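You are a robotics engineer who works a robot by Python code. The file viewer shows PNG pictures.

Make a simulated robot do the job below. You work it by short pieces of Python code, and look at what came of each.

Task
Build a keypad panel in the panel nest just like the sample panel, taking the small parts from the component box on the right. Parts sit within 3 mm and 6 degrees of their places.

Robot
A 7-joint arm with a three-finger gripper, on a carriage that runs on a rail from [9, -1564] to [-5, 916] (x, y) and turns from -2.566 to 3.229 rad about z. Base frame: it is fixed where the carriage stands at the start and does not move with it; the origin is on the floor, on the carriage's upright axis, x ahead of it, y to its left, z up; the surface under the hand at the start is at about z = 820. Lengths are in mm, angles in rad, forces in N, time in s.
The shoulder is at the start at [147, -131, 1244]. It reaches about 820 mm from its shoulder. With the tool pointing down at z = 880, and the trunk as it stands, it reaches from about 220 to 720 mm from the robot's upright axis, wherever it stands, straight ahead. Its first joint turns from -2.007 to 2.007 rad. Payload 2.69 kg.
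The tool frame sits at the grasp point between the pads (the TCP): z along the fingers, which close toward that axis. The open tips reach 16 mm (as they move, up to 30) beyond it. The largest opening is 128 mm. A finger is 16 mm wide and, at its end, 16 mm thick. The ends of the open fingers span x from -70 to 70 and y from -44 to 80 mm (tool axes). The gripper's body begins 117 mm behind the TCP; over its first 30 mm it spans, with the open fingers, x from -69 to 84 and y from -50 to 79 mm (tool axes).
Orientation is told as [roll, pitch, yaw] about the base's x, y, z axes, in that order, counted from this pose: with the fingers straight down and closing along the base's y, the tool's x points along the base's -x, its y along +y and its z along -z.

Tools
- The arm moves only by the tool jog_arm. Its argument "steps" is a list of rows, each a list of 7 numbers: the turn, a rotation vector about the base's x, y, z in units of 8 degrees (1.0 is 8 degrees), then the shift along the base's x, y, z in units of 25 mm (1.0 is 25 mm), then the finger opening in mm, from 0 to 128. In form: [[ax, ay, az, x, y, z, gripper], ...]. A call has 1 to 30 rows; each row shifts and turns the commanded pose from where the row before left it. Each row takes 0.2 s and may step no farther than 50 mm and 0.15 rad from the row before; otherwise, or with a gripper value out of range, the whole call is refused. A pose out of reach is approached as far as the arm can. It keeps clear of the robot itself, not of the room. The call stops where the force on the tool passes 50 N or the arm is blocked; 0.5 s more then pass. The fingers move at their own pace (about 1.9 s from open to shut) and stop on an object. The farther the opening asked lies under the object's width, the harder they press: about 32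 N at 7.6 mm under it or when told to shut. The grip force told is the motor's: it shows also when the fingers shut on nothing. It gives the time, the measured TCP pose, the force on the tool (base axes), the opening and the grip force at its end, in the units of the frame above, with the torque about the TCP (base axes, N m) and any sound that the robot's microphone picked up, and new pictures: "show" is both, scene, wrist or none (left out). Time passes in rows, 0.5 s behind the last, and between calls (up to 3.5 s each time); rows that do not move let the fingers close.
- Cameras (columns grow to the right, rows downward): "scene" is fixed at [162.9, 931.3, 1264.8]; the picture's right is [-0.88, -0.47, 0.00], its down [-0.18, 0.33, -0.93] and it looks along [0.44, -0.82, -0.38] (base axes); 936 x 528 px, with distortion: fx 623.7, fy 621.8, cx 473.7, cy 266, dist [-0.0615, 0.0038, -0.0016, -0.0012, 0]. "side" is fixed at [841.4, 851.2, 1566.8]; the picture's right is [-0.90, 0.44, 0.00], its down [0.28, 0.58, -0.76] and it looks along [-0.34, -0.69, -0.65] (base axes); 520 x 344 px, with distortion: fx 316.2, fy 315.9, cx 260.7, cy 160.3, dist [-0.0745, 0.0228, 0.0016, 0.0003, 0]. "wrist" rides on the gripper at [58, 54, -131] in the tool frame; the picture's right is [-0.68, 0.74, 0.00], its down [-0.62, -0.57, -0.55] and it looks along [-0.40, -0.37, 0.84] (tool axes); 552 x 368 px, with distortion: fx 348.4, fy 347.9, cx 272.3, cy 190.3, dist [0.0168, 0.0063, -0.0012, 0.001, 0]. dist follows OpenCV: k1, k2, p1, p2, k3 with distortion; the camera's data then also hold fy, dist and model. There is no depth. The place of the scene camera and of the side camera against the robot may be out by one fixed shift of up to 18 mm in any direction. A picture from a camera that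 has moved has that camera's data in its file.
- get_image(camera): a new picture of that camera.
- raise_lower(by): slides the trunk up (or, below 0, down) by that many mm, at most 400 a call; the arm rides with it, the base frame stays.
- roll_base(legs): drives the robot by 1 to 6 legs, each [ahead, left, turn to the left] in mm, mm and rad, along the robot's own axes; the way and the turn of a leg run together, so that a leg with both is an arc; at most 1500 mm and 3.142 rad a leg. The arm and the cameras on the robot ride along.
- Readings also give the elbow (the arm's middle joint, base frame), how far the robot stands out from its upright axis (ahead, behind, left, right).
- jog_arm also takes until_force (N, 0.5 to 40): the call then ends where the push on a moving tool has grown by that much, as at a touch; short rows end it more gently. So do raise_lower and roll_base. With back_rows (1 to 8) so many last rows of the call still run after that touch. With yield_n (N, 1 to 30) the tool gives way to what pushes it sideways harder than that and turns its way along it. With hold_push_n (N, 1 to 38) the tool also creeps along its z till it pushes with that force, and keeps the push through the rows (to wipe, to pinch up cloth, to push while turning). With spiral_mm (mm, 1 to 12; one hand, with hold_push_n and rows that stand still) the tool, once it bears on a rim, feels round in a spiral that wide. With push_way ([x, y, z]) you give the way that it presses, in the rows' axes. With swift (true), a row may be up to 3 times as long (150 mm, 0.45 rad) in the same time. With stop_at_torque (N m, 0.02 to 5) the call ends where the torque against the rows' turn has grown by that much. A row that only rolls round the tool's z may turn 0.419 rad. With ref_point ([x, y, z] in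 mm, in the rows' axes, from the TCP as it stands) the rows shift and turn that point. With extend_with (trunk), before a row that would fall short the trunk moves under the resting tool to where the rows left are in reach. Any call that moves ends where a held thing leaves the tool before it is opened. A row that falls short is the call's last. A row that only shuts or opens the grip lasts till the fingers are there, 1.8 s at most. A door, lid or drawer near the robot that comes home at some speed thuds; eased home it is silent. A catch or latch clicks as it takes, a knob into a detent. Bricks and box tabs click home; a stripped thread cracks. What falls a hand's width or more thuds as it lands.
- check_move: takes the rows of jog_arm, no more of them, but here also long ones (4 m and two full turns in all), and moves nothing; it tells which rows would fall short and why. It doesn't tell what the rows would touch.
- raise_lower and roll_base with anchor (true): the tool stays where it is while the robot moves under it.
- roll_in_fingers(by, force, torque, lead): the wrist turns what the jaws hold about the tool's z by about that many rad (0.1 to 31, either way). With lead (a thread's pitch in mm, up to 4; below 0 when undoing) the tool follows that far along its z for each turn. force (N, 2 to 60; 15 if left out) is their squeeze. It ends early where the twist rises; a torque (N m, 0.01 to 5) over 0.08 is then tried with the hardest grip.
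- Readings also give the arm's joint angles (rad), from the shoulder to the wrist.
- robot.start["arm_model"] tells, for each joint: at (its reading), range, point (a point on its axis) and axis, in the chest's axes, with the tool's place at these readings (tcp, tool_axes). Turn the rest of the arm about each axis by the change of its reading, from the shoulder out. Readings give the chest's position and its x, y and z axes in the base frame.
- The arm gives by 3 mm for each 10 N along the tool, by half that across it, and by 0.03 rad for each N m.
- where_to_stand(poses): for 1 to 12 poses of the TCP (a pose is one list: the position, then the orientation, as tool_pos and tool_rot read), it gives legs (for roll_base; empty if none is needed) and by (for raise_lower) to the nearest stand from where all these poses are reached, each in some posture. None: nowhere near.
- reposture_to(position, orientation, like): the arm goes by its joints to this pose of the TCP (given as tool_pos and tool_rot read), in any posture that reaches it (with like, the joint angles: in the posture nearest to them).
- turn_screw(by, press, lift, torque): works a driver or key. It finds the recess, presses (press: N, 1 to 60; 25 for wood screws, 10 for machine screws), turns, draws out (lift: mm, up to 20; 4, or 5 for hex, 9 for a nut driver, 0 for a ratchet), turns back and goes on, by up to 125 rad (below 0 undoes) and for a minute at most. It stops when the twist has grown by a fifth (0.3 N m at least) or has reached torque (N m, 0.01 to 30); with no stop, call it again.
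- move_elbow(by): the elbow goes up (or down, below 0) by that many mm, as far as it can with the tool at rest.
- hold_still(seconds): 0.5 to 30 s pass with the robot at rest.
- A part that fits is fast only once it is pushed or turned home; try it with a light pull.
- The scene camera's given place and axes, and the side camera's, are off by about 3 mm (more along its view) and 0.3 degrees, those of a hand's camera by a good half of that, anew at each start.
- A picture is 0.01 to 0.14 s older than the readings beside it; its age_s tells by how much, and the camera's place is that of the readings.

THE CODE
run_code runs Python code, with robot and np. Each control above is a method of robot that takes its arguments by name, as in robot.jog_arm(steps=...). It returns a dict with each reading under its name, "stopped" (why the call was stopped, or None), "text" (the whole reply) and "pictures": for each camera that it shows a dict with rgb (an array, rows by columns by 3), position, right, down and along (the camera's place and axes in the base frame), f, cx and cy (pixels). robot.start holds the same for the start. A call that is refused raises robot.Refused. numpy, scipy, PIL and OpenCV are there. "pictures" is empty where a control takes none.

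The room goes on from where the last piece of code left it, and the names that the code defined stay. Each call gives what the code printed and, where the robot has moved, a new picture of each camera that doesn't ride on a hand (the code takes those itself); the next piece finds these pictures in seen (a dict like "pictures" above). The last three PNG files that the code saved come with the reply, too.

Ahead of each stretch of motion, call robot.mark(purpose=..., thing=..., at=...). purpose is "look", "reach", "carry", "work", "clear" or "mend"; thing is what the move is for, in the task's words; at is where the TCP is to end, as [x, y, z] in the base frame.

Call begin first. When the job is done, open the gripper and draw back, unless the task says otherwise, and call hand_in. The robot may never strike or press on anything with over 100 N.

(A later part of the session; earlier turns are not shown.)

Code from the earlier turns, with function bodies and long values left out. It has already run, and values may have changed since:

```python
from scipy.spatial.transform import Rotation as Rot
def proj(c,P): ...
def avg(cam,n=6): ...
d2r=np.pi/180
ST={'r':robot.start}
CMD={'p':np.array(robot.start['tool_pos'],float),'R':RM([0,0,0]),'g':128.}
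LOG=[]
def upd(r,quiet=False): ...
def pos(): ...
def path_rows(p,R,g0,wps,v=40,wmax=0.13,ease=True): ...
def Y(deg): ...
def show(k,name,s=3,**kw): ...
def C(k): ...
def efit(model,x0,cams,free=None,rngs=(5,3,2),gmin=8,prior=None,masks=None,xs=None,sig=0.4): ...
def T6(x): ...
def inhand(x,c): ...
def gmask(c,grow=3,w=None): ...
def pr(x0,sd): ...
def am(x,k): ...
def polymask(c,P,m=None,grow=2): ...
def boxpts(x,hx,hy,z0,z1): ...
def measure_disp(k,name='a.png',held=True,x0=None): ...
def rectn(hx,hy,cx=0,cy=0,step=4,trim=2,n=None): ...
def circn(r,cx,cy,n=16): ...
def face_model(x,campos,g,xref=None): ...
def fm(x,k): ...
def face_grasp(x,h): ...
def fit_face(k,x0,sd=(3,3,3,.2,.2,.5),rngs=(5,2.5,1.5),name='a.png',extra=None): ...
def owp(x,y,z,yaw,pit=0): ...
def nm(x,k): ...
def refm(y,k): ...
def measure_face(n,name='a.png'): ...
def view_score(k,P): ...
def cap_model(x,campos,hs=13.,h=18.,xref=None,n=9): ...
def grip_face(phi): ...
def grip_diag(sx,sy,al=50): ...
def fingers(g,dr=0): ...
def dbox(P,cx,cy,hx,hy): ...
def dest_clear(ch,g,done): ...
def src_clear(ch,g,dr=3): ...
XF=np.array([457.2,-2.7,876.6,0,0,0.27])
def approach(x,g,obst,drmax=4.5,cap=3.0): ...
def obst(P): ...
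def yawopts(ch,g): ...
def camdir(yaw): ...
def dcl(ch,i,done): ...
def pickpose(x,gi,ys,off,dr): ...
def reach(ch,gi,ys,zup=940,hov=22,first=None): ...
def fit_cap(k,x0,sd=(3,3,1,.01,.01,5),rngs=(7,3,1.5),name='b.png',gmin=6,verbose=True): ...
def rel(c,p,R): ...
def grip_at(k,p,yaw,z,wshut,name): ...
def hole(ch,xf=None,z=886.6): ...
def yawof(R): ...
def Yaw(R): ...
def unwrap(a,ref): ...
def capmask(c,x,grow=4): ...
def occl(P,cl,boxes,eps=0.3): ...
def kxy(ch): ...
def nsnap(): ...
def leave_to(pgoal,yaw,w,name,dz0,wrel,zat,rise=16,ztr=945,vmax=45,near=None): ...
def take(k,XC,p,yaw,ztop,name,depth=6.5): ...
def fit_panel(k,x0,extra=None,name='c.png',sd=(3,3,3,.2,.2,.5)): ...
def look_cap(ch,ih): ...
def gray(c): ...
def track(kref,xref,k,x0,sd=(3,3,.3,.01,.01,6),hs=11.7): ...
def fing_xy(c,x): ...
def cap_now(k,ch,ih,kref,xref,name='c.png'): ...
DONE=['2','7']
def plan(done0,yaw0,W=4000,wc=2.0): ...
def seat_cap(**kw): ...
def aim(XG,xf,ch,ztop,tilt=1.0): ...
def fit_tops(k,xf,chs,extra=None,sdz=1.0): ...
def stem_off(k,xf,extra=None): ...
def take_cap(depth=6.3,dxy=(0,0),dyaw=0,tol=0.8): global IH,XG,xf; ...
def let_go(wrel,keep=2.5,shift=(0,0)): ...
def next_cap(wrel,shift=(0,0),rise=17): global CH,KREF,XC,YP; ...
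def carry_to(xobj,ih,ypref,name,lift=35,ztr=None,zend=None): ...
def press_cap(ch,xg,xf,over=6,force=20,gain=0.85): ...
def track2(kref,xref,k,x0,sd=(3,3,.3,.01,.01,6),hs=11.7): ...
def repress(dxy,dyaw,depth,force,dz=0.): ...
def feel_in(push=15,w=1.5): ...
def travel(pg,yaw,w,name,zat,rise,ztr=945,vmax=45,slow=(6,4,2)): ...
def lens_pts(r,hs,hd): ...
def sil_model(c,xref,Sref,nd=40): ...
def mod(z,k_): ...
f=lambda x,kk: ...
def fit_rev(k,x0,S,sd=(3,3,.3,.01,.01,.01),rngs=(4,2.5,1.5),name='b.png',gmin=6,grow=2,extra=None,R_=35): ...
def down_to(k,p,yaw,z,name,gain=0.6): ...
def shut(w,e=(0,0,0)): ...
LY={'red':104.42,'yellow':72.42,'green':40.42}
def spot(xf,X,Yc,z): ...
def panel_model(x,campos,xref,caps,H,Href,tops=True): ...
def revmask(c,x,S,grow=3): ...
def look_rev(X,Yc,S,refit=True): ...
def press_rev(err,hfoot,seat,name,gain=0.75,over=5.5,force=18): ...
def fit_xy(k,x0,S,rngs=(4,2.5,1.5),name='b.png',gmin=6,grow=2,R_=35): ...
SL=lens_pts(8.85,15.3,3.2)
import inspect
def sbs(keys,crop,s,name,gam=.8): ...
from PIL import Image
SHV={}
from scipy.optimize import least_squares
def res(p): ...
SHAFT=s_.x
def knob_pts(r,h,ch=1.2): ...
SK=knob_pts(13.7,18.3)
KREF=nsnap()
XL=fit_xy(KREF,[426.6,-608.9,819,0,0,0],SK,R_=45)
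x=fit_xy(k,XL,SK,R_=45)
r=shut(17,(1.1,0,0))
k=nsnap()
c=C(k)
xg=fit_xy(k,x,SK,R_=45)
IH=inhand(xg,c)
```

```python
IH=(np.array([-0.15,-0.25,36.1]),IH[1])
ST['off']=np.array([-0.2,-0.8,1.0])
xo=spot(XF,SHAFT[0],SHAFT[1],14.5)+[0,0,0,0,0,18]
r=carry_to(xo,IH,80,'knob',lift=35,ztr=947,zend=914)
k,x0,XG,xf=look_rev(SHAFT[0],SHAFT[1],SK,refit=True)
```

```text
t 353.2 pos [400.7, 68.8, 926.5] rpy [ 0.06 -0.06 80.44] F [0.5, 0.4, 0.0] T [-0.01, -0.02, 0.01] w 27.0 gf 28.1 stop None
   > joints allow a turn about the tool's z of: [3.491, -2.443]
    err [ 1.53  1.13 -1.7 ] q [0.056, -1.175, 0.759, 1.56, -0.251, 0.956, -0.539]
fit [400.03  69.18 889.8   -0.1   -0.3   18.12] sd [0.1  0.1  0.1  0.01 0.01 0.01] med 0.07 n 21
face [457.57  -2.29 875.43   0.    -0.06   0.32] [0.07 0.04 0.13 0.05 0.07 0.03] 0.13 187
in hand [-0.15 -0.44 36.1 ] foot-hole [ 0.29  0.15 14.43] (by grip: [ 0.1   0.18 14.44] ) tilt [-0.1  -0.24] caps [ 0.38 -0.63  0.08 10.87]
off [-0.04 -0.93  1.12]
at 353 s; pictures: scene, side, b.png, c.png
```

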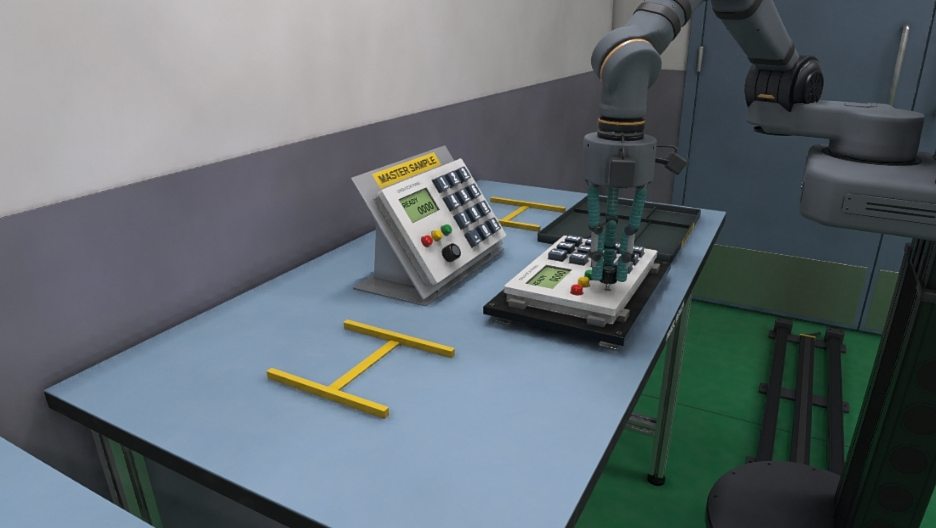

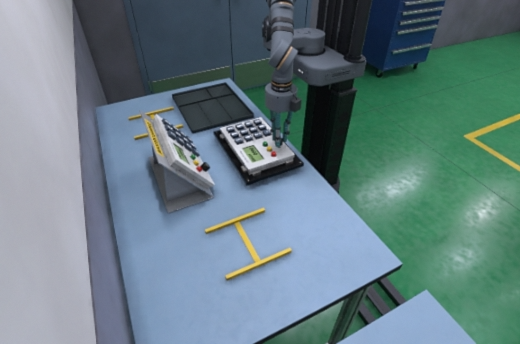

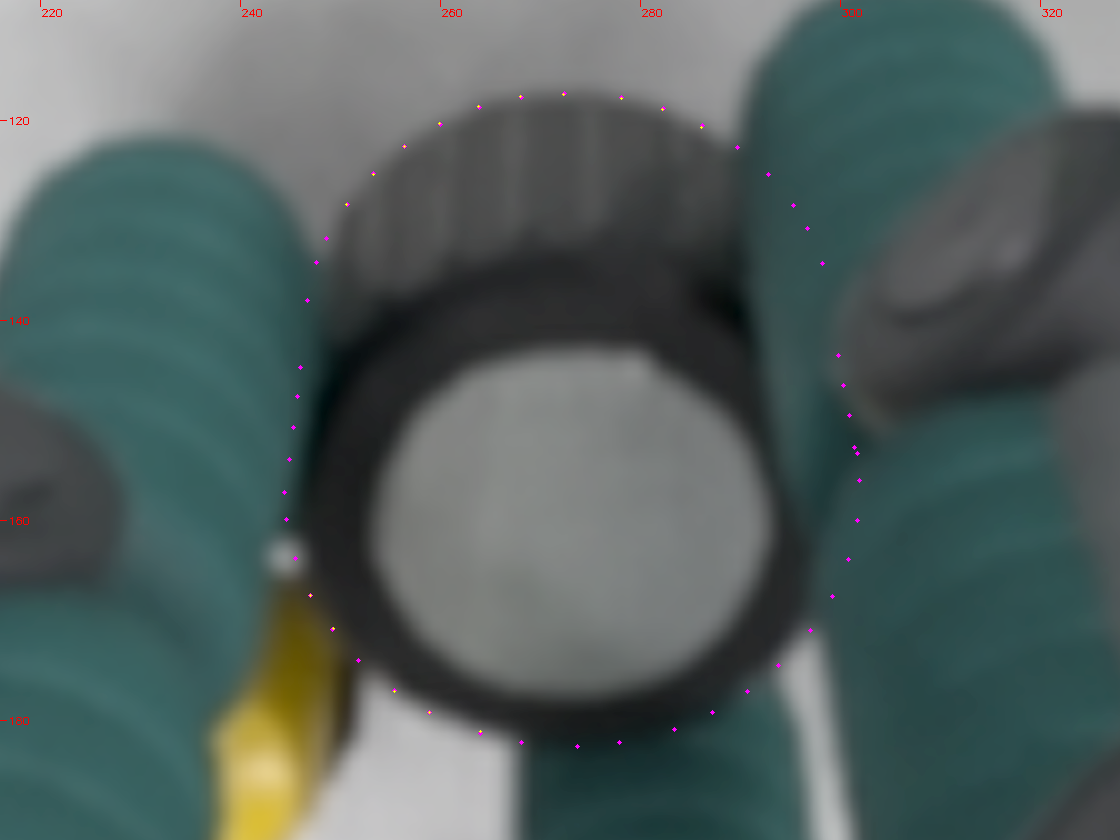

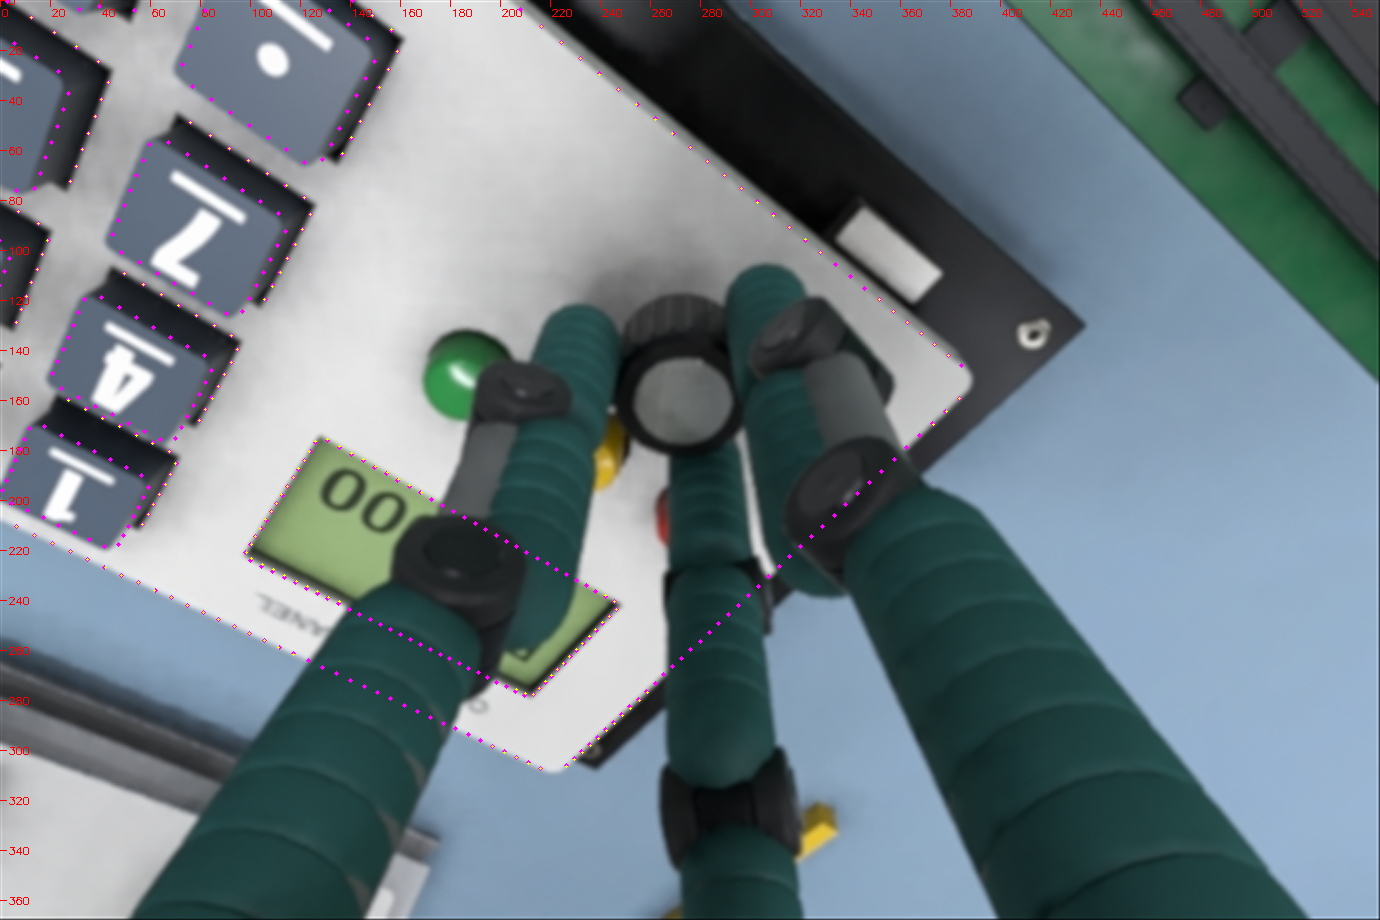

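```python
r=press_rev([0.2,0.5],14.4,1.5,'knob',gain=0.7,over=5.0,force=20)
k,x0,XG,xf=look_rev(SHAFT[0],SHAFT[1],SK,refit=True)
```

```text
t 355.1 pos [400.9, 68.0, 914.1] rpy [ 0.17 -0.17 80.27] F [0.6, 2.0, 11.4] T [-0.12, 0.15, -0.02] w 27.0 gf 28.5 stop None
   > joints allow a turn about the tool's z of: [3.491, -2.443]
   > heard: snap
fit [399.84  68.55 878.1   -0.    -0.19  17.95] sd [0.09 0.09 0.1  0.01 0.01 0.01] med 0.06 n 22
face [457.43  -3.23 876.75  -0.03  -0.14   0.21] [0.07 0.04 0.12 0.05 0.07 0.04] 0.13 170
in hand [-0.12 -0.48 36.1 ] foot-hole [0.1  0.35 1.52] (by grip: [-0.11  0.42  1.53] ) tilt [ 0.02 -0.05] caps [ 0.58 -0.68  0.02 10.67]
off [-0.19 -1.59  1.31]
at 355 s; pictures: scene, side, b.png, c.png
```

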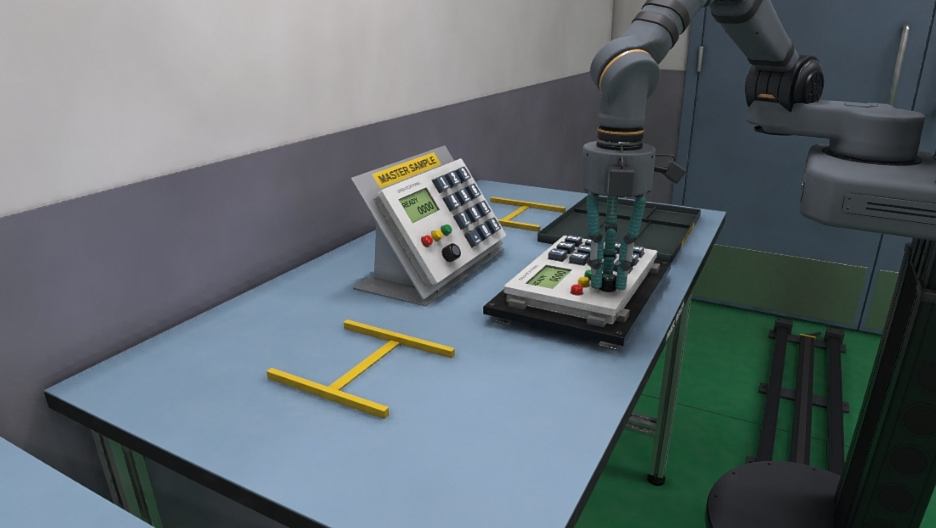

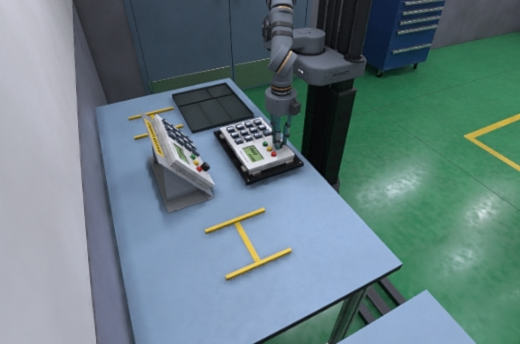

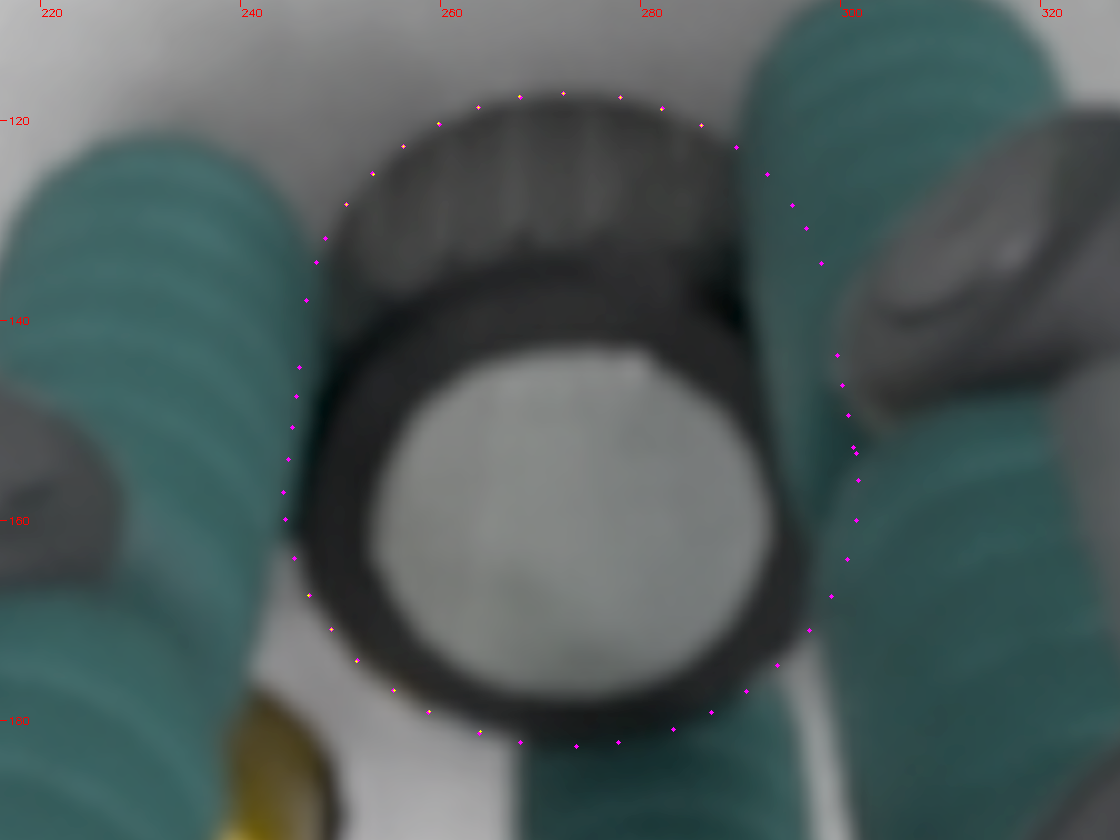

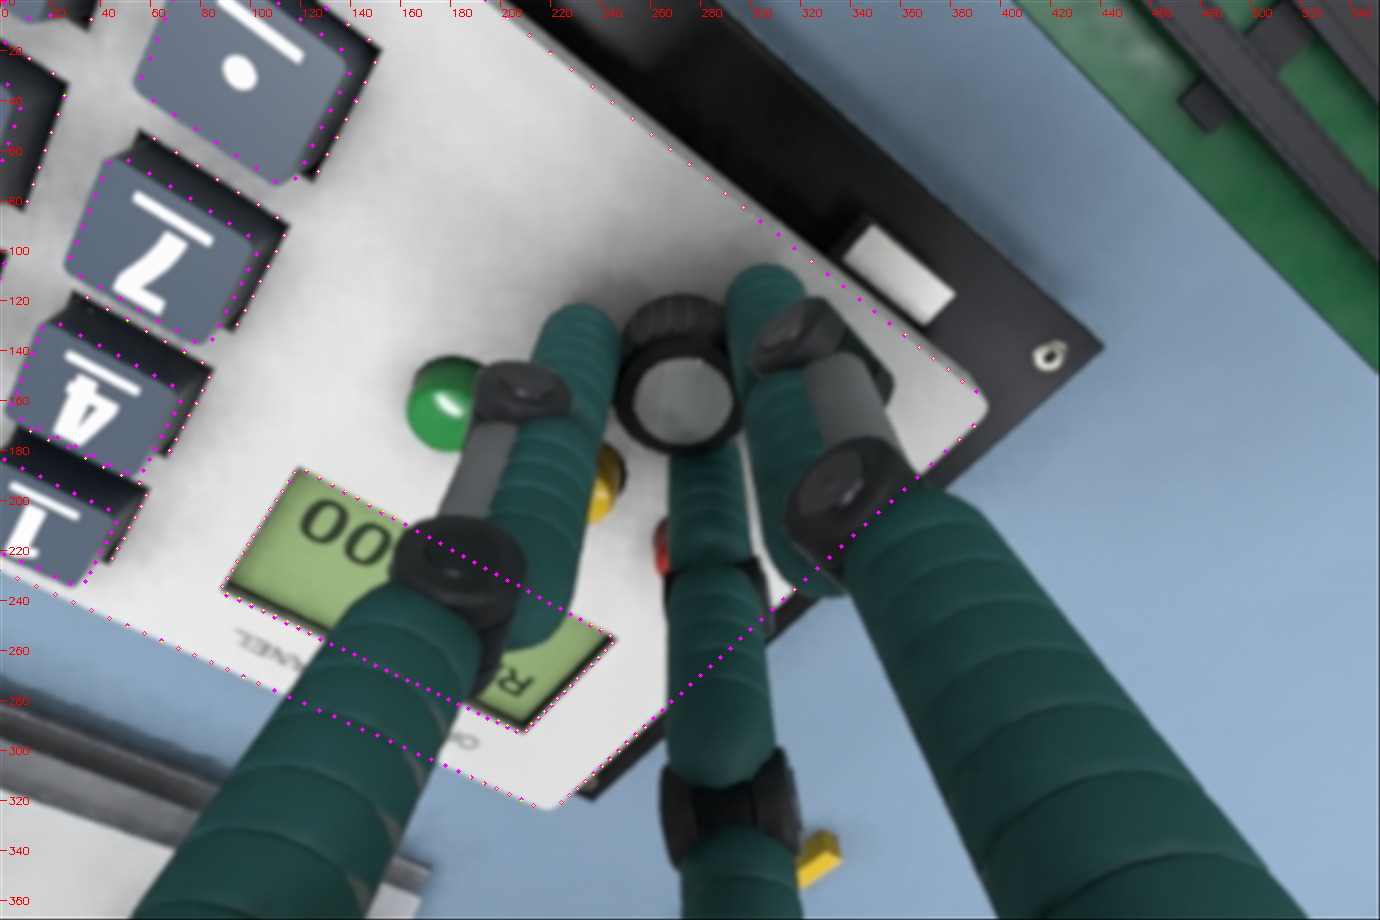

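```python
r=let_go(33)
assert 'pop' not in r['text']
robot.mark(purpose='clear',thing='keypad panel',at=[375,0,1060])
p0=CMD['p'].copy()
rows0=[[0,0,0,0,0,7/25,33],[0,0,0,0,0,13/25,33]]
rows,p,R,g=path_rows(p0+[0,0,20],CMD['R'],33,[(p0+[0,0,45],Y(78),40),(np.array([375.,0,1060]),Y(44),110)],35,0.13,True)
rows=rows0+rows+[[0,0,0,0,0,0,g]]
t=robot.check_move(steps=rows)['text'];assert 'every row is in reach' in t,t
r=upd(robot.jog_arm(steps=rows));CMD['p'],CMD['R'],CMD['g']=p,R,g;ST['yaw']=44;ST['held']=None
KF=nsnap();show(KF,'a.png',3)
```

```text
t 356.2 pos [400.6, 67.8, 914.1] rpy [ 0.29 -0.17 80.27] F [-0.4, 0.1, 0.0] T [0.0, -0.04, -0.03] w 33.2 gf 0.0 stop None
   > joints allow a turn about the tool's z of: [3.491, -2.443]
t 358.5 pos [376.0, 1.8, 1057.6] rpy [ 0.    0.06 43.83] F [1.1, 1.2, -0.1] T [0.01, 0.0, -0.02] w 109.4 gf 0.1 stop None
   > joints allow a turn about the tool's z of: [2.967, -2.967]
at 358 s; pictures: scene, side, a.png
```

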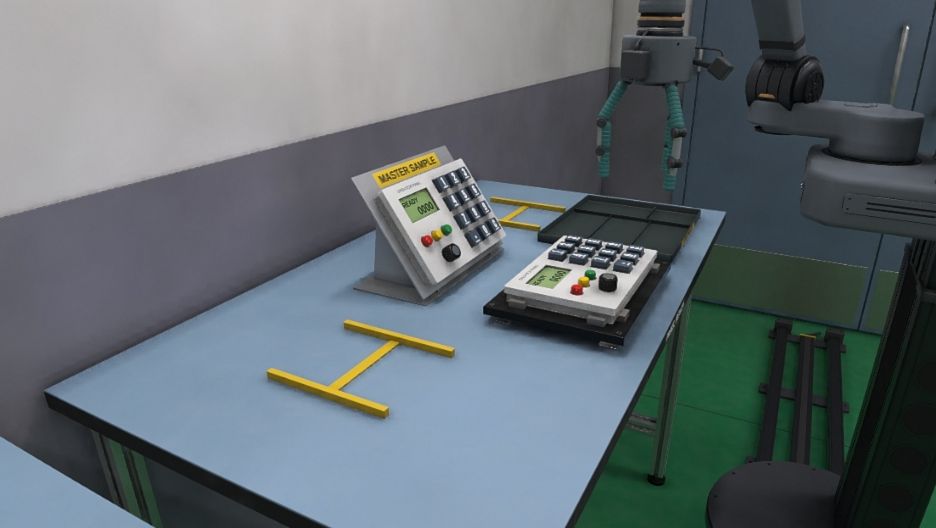

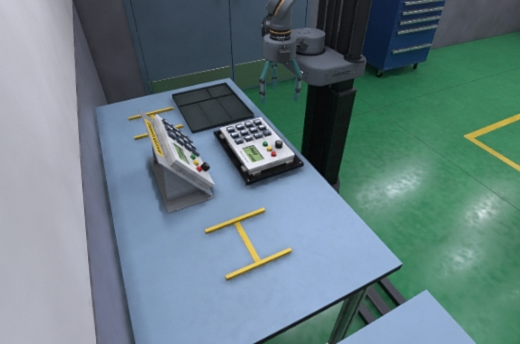

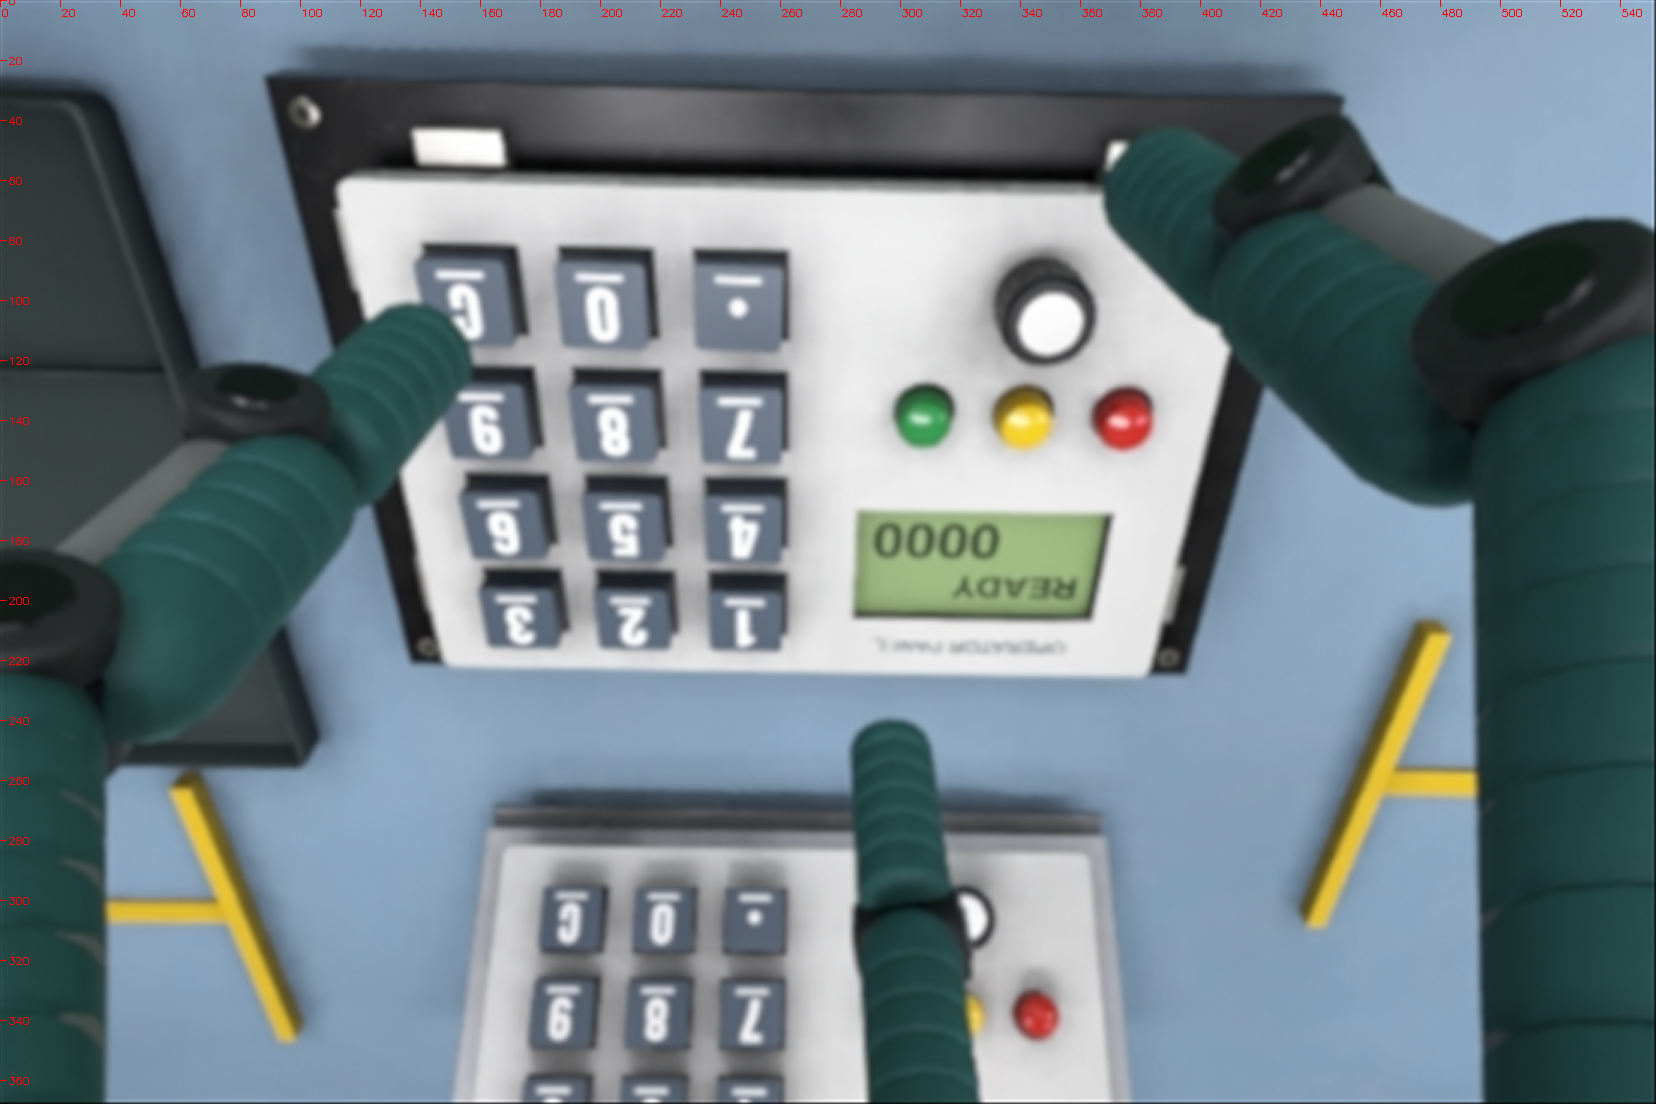

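```python
xf=fit_panel(KF,XF)
so=stem_off(KF,xf);print(so)
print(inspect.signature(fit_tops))
try: print(fit_tops(KF,xf))
except Exception as e: print('fit_tops',e)
c=C(KF);t,R=T6(xf)
for nm,X,Yc,z,S in [('red',-19.4,LY['red']-.7,-7,SL),('yellow',-19.4,LY['yellow']-.7,-7,SL),('green',-19.4,LY['green']-.7,-7,SL),('knob',SHAFT[0],SHAFT[1],1.5,SK)]:
    S2=S[S[:,2]>(10 if nm!='knob' else -1)]
    x0=spot(xf,X,Yc,z);m=sil_model(c,x0,S)
    x,i=efit(lambda x,kk:m(x,S),x0,{KF:c},free=[0,1,2],rngs=(2,1.3),masks={KF:gmask(c,2)},gmin=6,prior=pr(x0,[.3,.3,5]))
    print(nm,R.T@(x[:3]-t),i['sd'],i['med'],i['n'])
sc=avg('scene',8)
print(type(sc))
```

```text
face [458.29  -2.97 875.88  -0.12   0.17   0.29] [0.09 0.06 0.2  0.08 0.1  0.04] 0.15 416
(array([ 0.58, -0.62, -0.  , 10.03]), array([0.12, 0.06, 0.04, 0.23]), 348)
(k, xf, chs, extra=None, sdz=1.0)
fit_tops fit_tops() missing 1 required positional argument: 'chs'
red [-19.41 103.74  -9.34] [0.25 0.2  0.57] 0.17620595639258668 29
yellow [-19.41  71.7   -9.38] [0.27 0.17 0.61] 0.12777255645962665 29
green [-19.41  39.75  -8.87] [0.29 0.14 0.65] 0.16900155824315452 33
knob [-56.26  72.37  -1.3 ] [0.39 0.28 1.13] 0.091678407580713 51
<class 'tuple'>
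at 358 s; pictures: c.png
```

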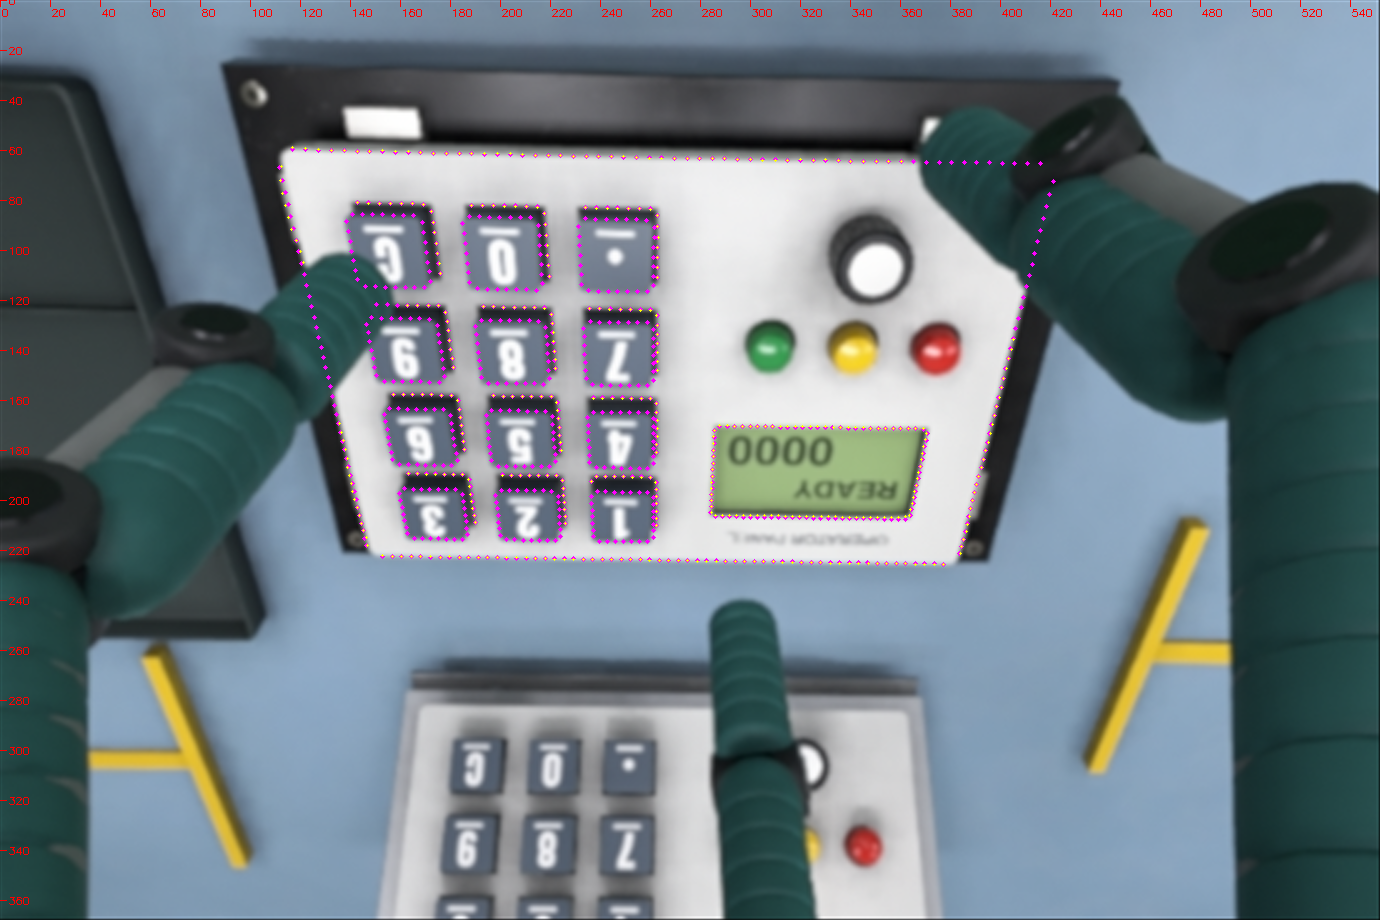

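```python
try:
    o=fit_tops(KF,xf,list(DONE));print(o)
except Exception as e: print('fit_tops',repr(e))
print([type(a) for a in sc])
im=[a for a in sc if isinstance(a,np.ndarray)]
im=im[0] if im else [a for a in sc if isinstance(a,dict)][0]['rgb']
im=np.clip(im,0,255).astype(np.uint8)
A_=Image.fromarray(im[140:310,345:515]).resize((935,935),Image.BICUBIC);B_=Image.fromarray(im[195:365,490:660]).resize((935,935),Image.BICUBIC)
Image.fromarray(np.hstack([np.array(A_),np.array(B_)])).save('a.png')
print([l for L_ in LOG[-25:] for l in L_['text'].split('\n') if 'heard' in l])
```

```text
2 d [ 0.74 -0.65 -0.22  0.28] sd [0.7  0.22 0.92 0.75] 42
7 d [ 0.72 -0.81 -0.53  0.47] sd [0.53 0.14 1.14 0.63] 45
5 d [ 0.23 -0.48  0.35  0.05] sd [0.58 0.22 0.97 0.64] 44
8 d [ 0.36 -0.51  0.21  0.6 ] sd [0.41 0.21 0.87 0.58] 47
0 d [-0.03 -0.09  1.78 -0.56] sd [0.46 0.28 1.32 0.53] 50
6 d [ 0.34 -0.45  0.08  2.  ] sd [0.55 0.31 0.86 0.72] 39
9 d [ 0.49 -0.47  0.   -0.2 ] sd [0.46 0.3  0.9  0.72] 31
4 d [ 1.19 -0.88 -1.22  0.63] sd [1.15 0.18 1.89 0.66] 40
C d [ 0.3  -0.28  0.5  -0.23] sd [0.38 0.37 1.11 0.72] 34
. d [ 0.52 -0.8  -0.05 -0.96] sd [0.29 0.1  0.81 0.54] 50
3 d [ 0.62 -0.44  0.05 -0.18] sd [0.66 0.31 0.86 0.71] 42
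1 d [ 0.46 -0.66  0.06 -0.22] sd [0.69 0.16 0.92 0.77] 35
{'2': array([ 0.74, -0.65, -0.22,  0.  , -0.  ,  0.28]), '7': array([ 0.72, -0.81, -0.53,  0.  , -0.  ,  0.47]), '5': array([ 0.23, -0.48,  0.35, -0.  ,  0.  ,  0.05]), '8': array([ 0.36, -0.51,  0.21,  0.  ,  0.  ,  0.6 ]), '0': array([-0.03, -0.09,  1.78,  0.  , -0.  , -0.56]), '6': array([ 0.34, -0.45,  0.08, -0.  ,  0.  ,  2.  ]), '9': array([ 0.49, -0.47,  0.  ,  0.  , -0.  , -0.2 ]), '4': array([ 1.19, -0.88, -1.22,  0.  ,  0.  ,  0.63]), 'C': array([ 0.3 , -0.28,  0.5 , -0.  , -0.  , -0.23]), '.': array([ 0.52, -0.8 , -0.05,  0.  , -0.  , -0.96]), '3': array([ 0.62, -0.44,  0.05,  0.  , -0.  , -0.18]), '1': array([ 0.46, -0.66,  0.06,  0.  , -0.  , -0.22])}
[<class 'dict'>, <class 'numpy.float64'>]
['heard: snap', 'heard: snap', 'heard: snap', 'heard: snap']
at 358 s; pictures: a.png
```

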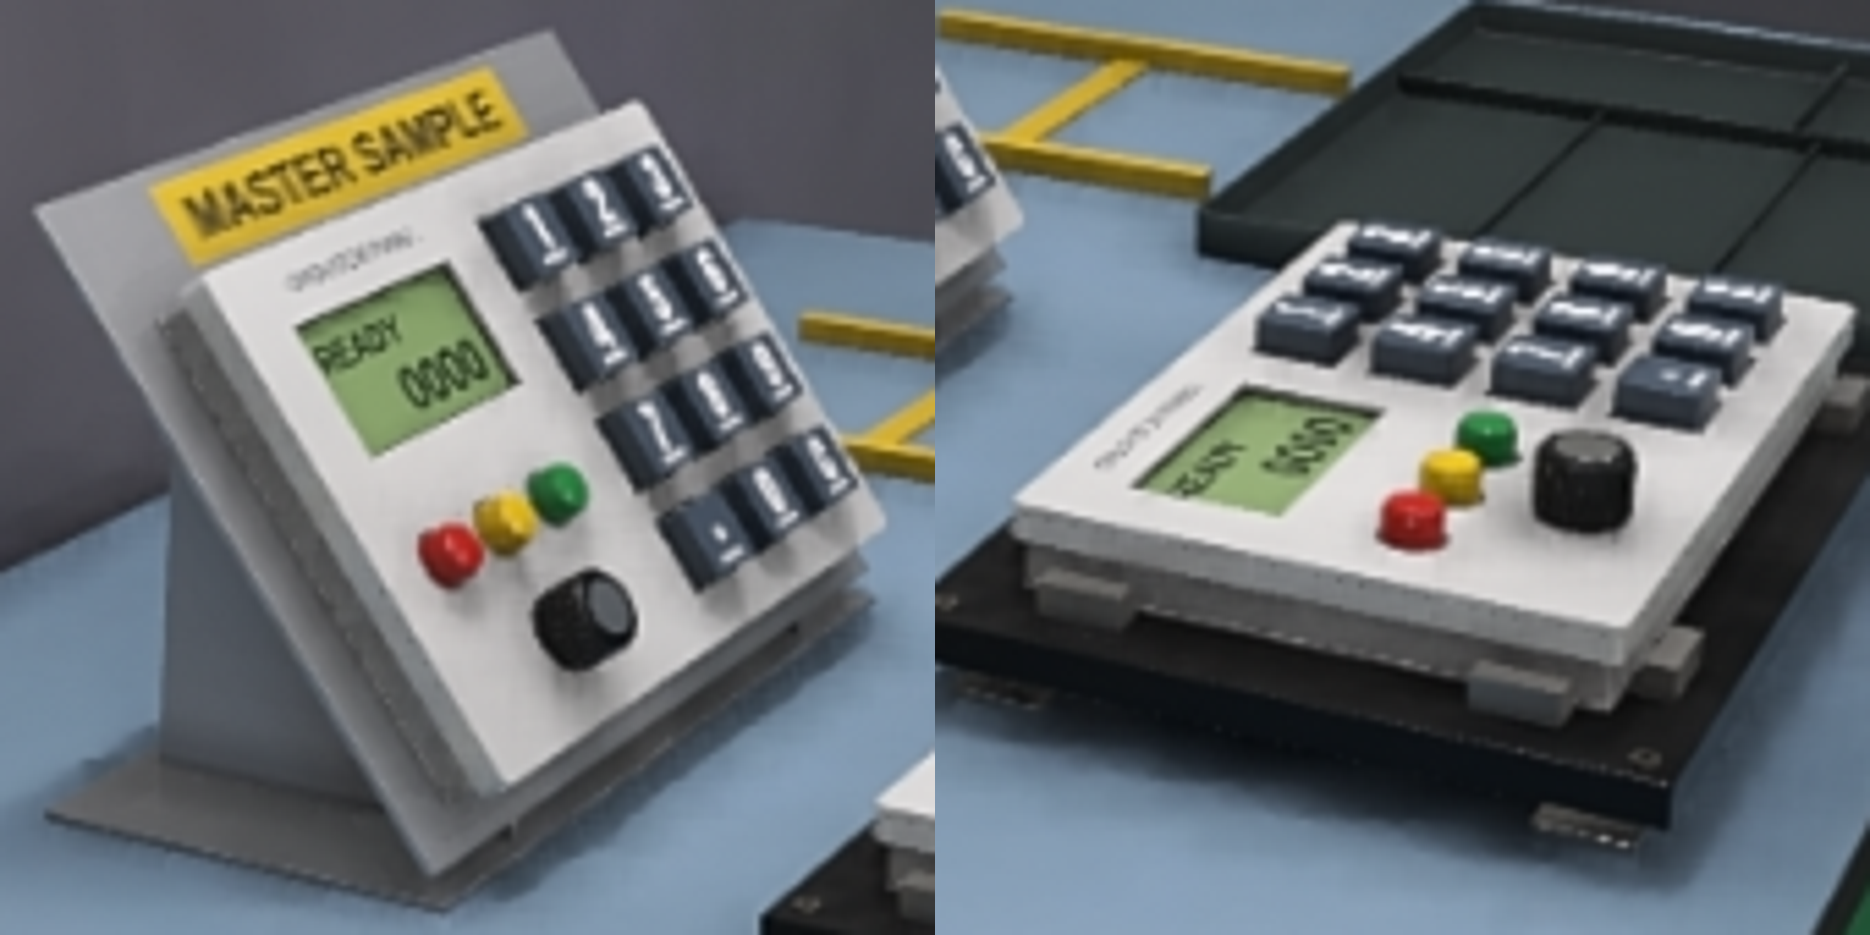

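```python
for kk in ['W126','W127','W128','W129']:
    print(kk);o=fit_tops(kk,SHV[kk],['0','.','8','7'])
print('all');print(fit_tops(KF,xf,['0'],sdz=3.0))
A_=Image.fromarray(im[228:280,545:650]).resize((105*16,52*16),Image.LANCZOS);A_.save('a.png')
cK=C(KF);Image.fromarray(cK['rgb'][70:230,130:275]).rotate(180).resize((145*7,160*7),Image.BICUBIC).save('b.png')
```

```text
W126
0 d [0. 0. 0. 0.] sd [2. 2. 1. 2.] 6
. d [ 0.68 -0.66  0.52 -1.42] sd [0.11 0.14 0.47 0.37] 36
8 d [0.6  0.   0.49 0.46] sd [0.28 2.   0.58 0.47] 28
7 d [ 0.5  -0.54  0.73  0.16] sd [0.21 0.14 0.43 0.34] 49
W127
0 d [0. 0. 0. 0.] sd [2. 2. 1. 2.] 6
. d [ 0.77 -0.74  0.18 -1.47] sd [0.09 0.12 0.39 0.3 ] 40
8 d [0. 0. 0. 0.] sd [2. 2. 1. 2.] 6
7 d [0.47 0.01 0.8  0.1 ] sd [0.3  0.29 0.6  0.45] 30
W128
0 d [0. 0. 0. 0.] sd [2. 2. 1. 2.] 6
. d [ 0.76 -0.7   0.29 -1.28] sd [0.1  0.13 0.46 0.45] 32
8 d [ 0.4  -0.53  0.46 -0.76] sd [0.34 0.38 0.76 1.62] 18
7 d [ 0.   -0.01  0.   -0.  ] sd [2.   0.45 0.99 1.97] 7
W129
0 d [0.19 0.   0.01 0.03] sd [0.41 2.   1.   1.97] 7
. d [-0.07  0.14  0.21  4.51] sd [0.2  0.22 0.75 0.77] 18
8 d [0.52 0.   0.63 0.68] sd [0.27 2.   0.52 0.45] 27
7 d [-0.    0.03 -0.    0.  ] sd [2.   0.45 0.99 1.97] 7
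all
0 d [-0.19  0.    2.24 -0.55] sd [0.45 0.27 1.29 0.53] 50
{'0': array([-0.19,  0.  ,  2.24,  0.  , -0.  , -0.55])}
at 358 s; pictures: a.png, b.png
```

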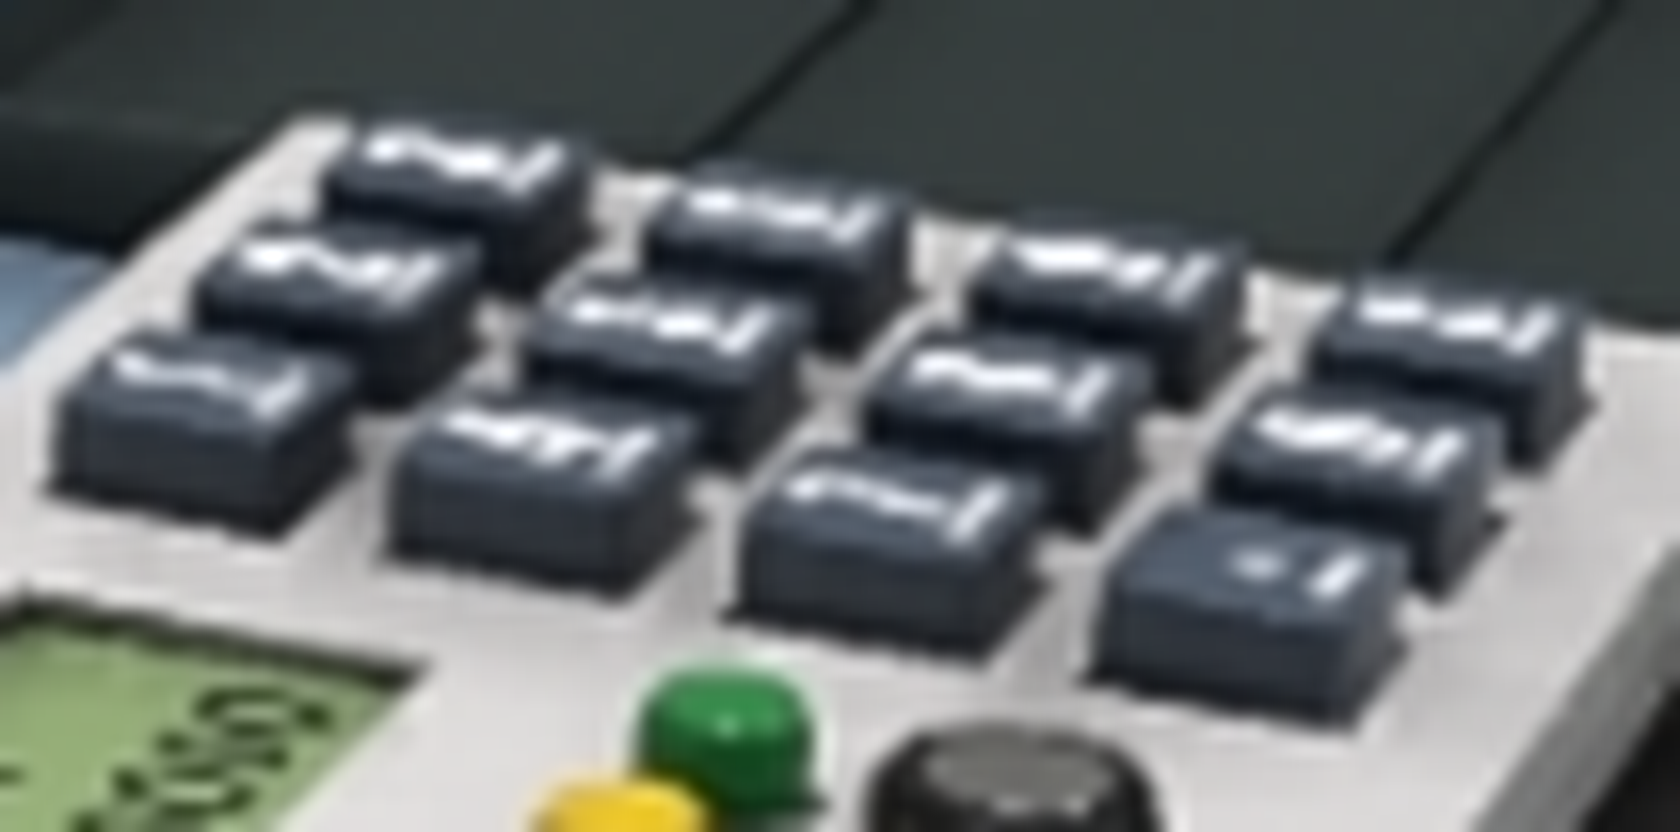

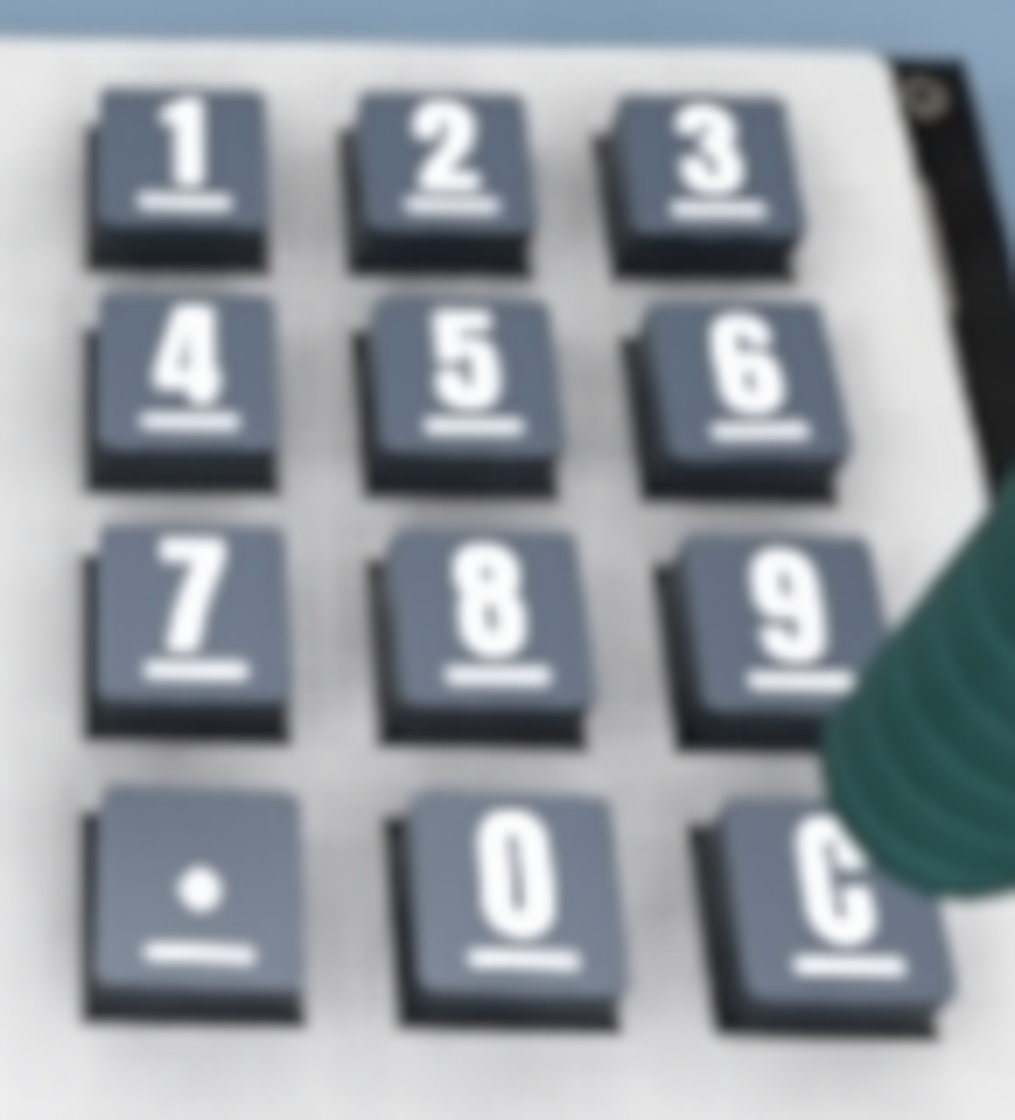

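```python
from scipy import ndimage as ndi
g_=cK['rgb'].astype(float)[...,0]
guess={'1':(184,202),'2':(451,205),'3':(718,209),'4':(190,422),'5':(474,426),'6':(760,431),'7':(196,671),'8':(498,676),'.':(200,953),'0':(524,960),'C':(850,966)}
grid={'1':(0,0),'2':(0,1),'3':(0,2),'4':(1,0),'5':(1,1),'6':(1,2),'7':(2,0),'8':(2,1),'.':(3,0),'0':(3,1),'C':(3,2)}
t,R=T6(xf);PP=[];GG=[]
for ch,(a,b) in guess.items():
    u,v=275-a/7-.5,230-b/7-.5
    us,vs=np.meshgrid(np.arange(-10,10.01,.25),np.arange(-2.2,2.21,.2));val=ndi.map_coordinates(g_,[v+vs,u+us],order=3)
    w=np.clip(val-(np.percentile(val,10)+val.max())/2,0,None);uc,vc=u+(w*us).sum()/w.sum(),v+(w*vs).sum()/w.sum()
    s_=least_squares(lambda p:proj(cK,t+R@[p[0],p[1],10.3])-[uc,vc],[0,-50]);PP.append(s_.x);GG.append([1,*grid[ch]])
PP=np.array(PP);GG=np.array(GG,float);co=np.linalg.lstsq(GG,PP,rcond=None)[0];print(co)
for ch,e in zip(guess,PP-GG@co): print(ch,e)
r=robot.hold_still(seconds=1);print(r['tool_pos'],r['width'],r['force'],[l for l in r['text'].split('\n') if 'heard' in l])
```

```text
[[ 49.31 -18.47]
 [-38.16   0.11]
 [  0.05 -40.  ]]
1 [-0.1   0.04]
2 [0.36 0.12]
3 [-0.03  0.39]
4 [-0.05 -0.24]
5 [-0.07  0.03]
6 [-0.14 -0.39]
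7 [-0.07 -0.25]
8 [-0.11 -0.21]
. [0.1  0.41]
0 [0.07 0.14]
C [ 0.04 -0.04]
[375.9, 2.1, 1057.5] 109.4 [0.6, 0.6, 0.4] []
at 359 s; pictures: scene, side
```

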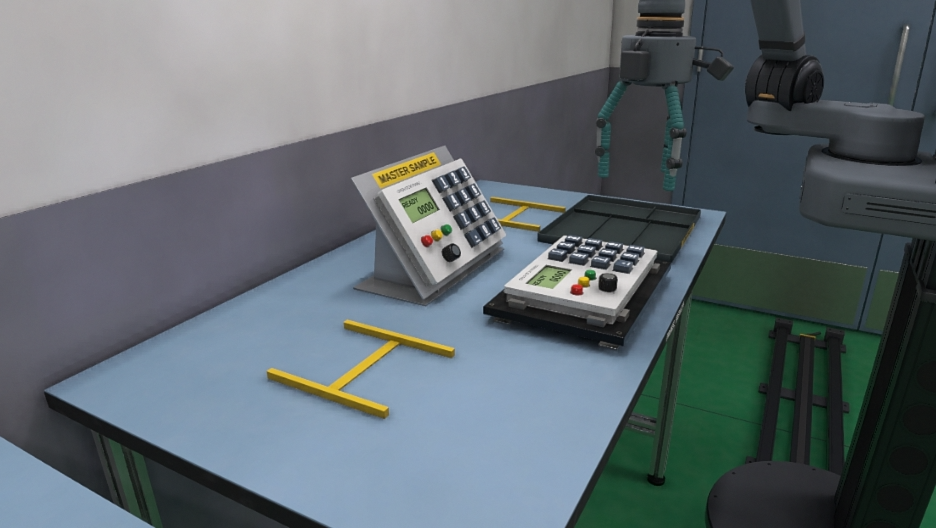

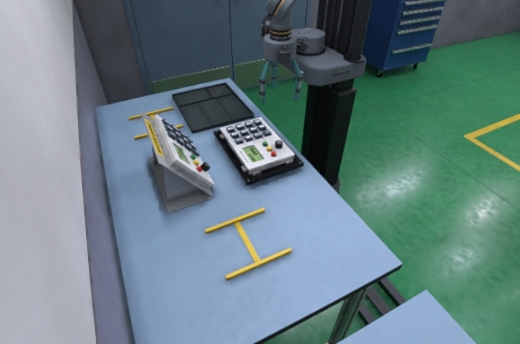

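Request:
hand_in()

```text
Handed in.
```

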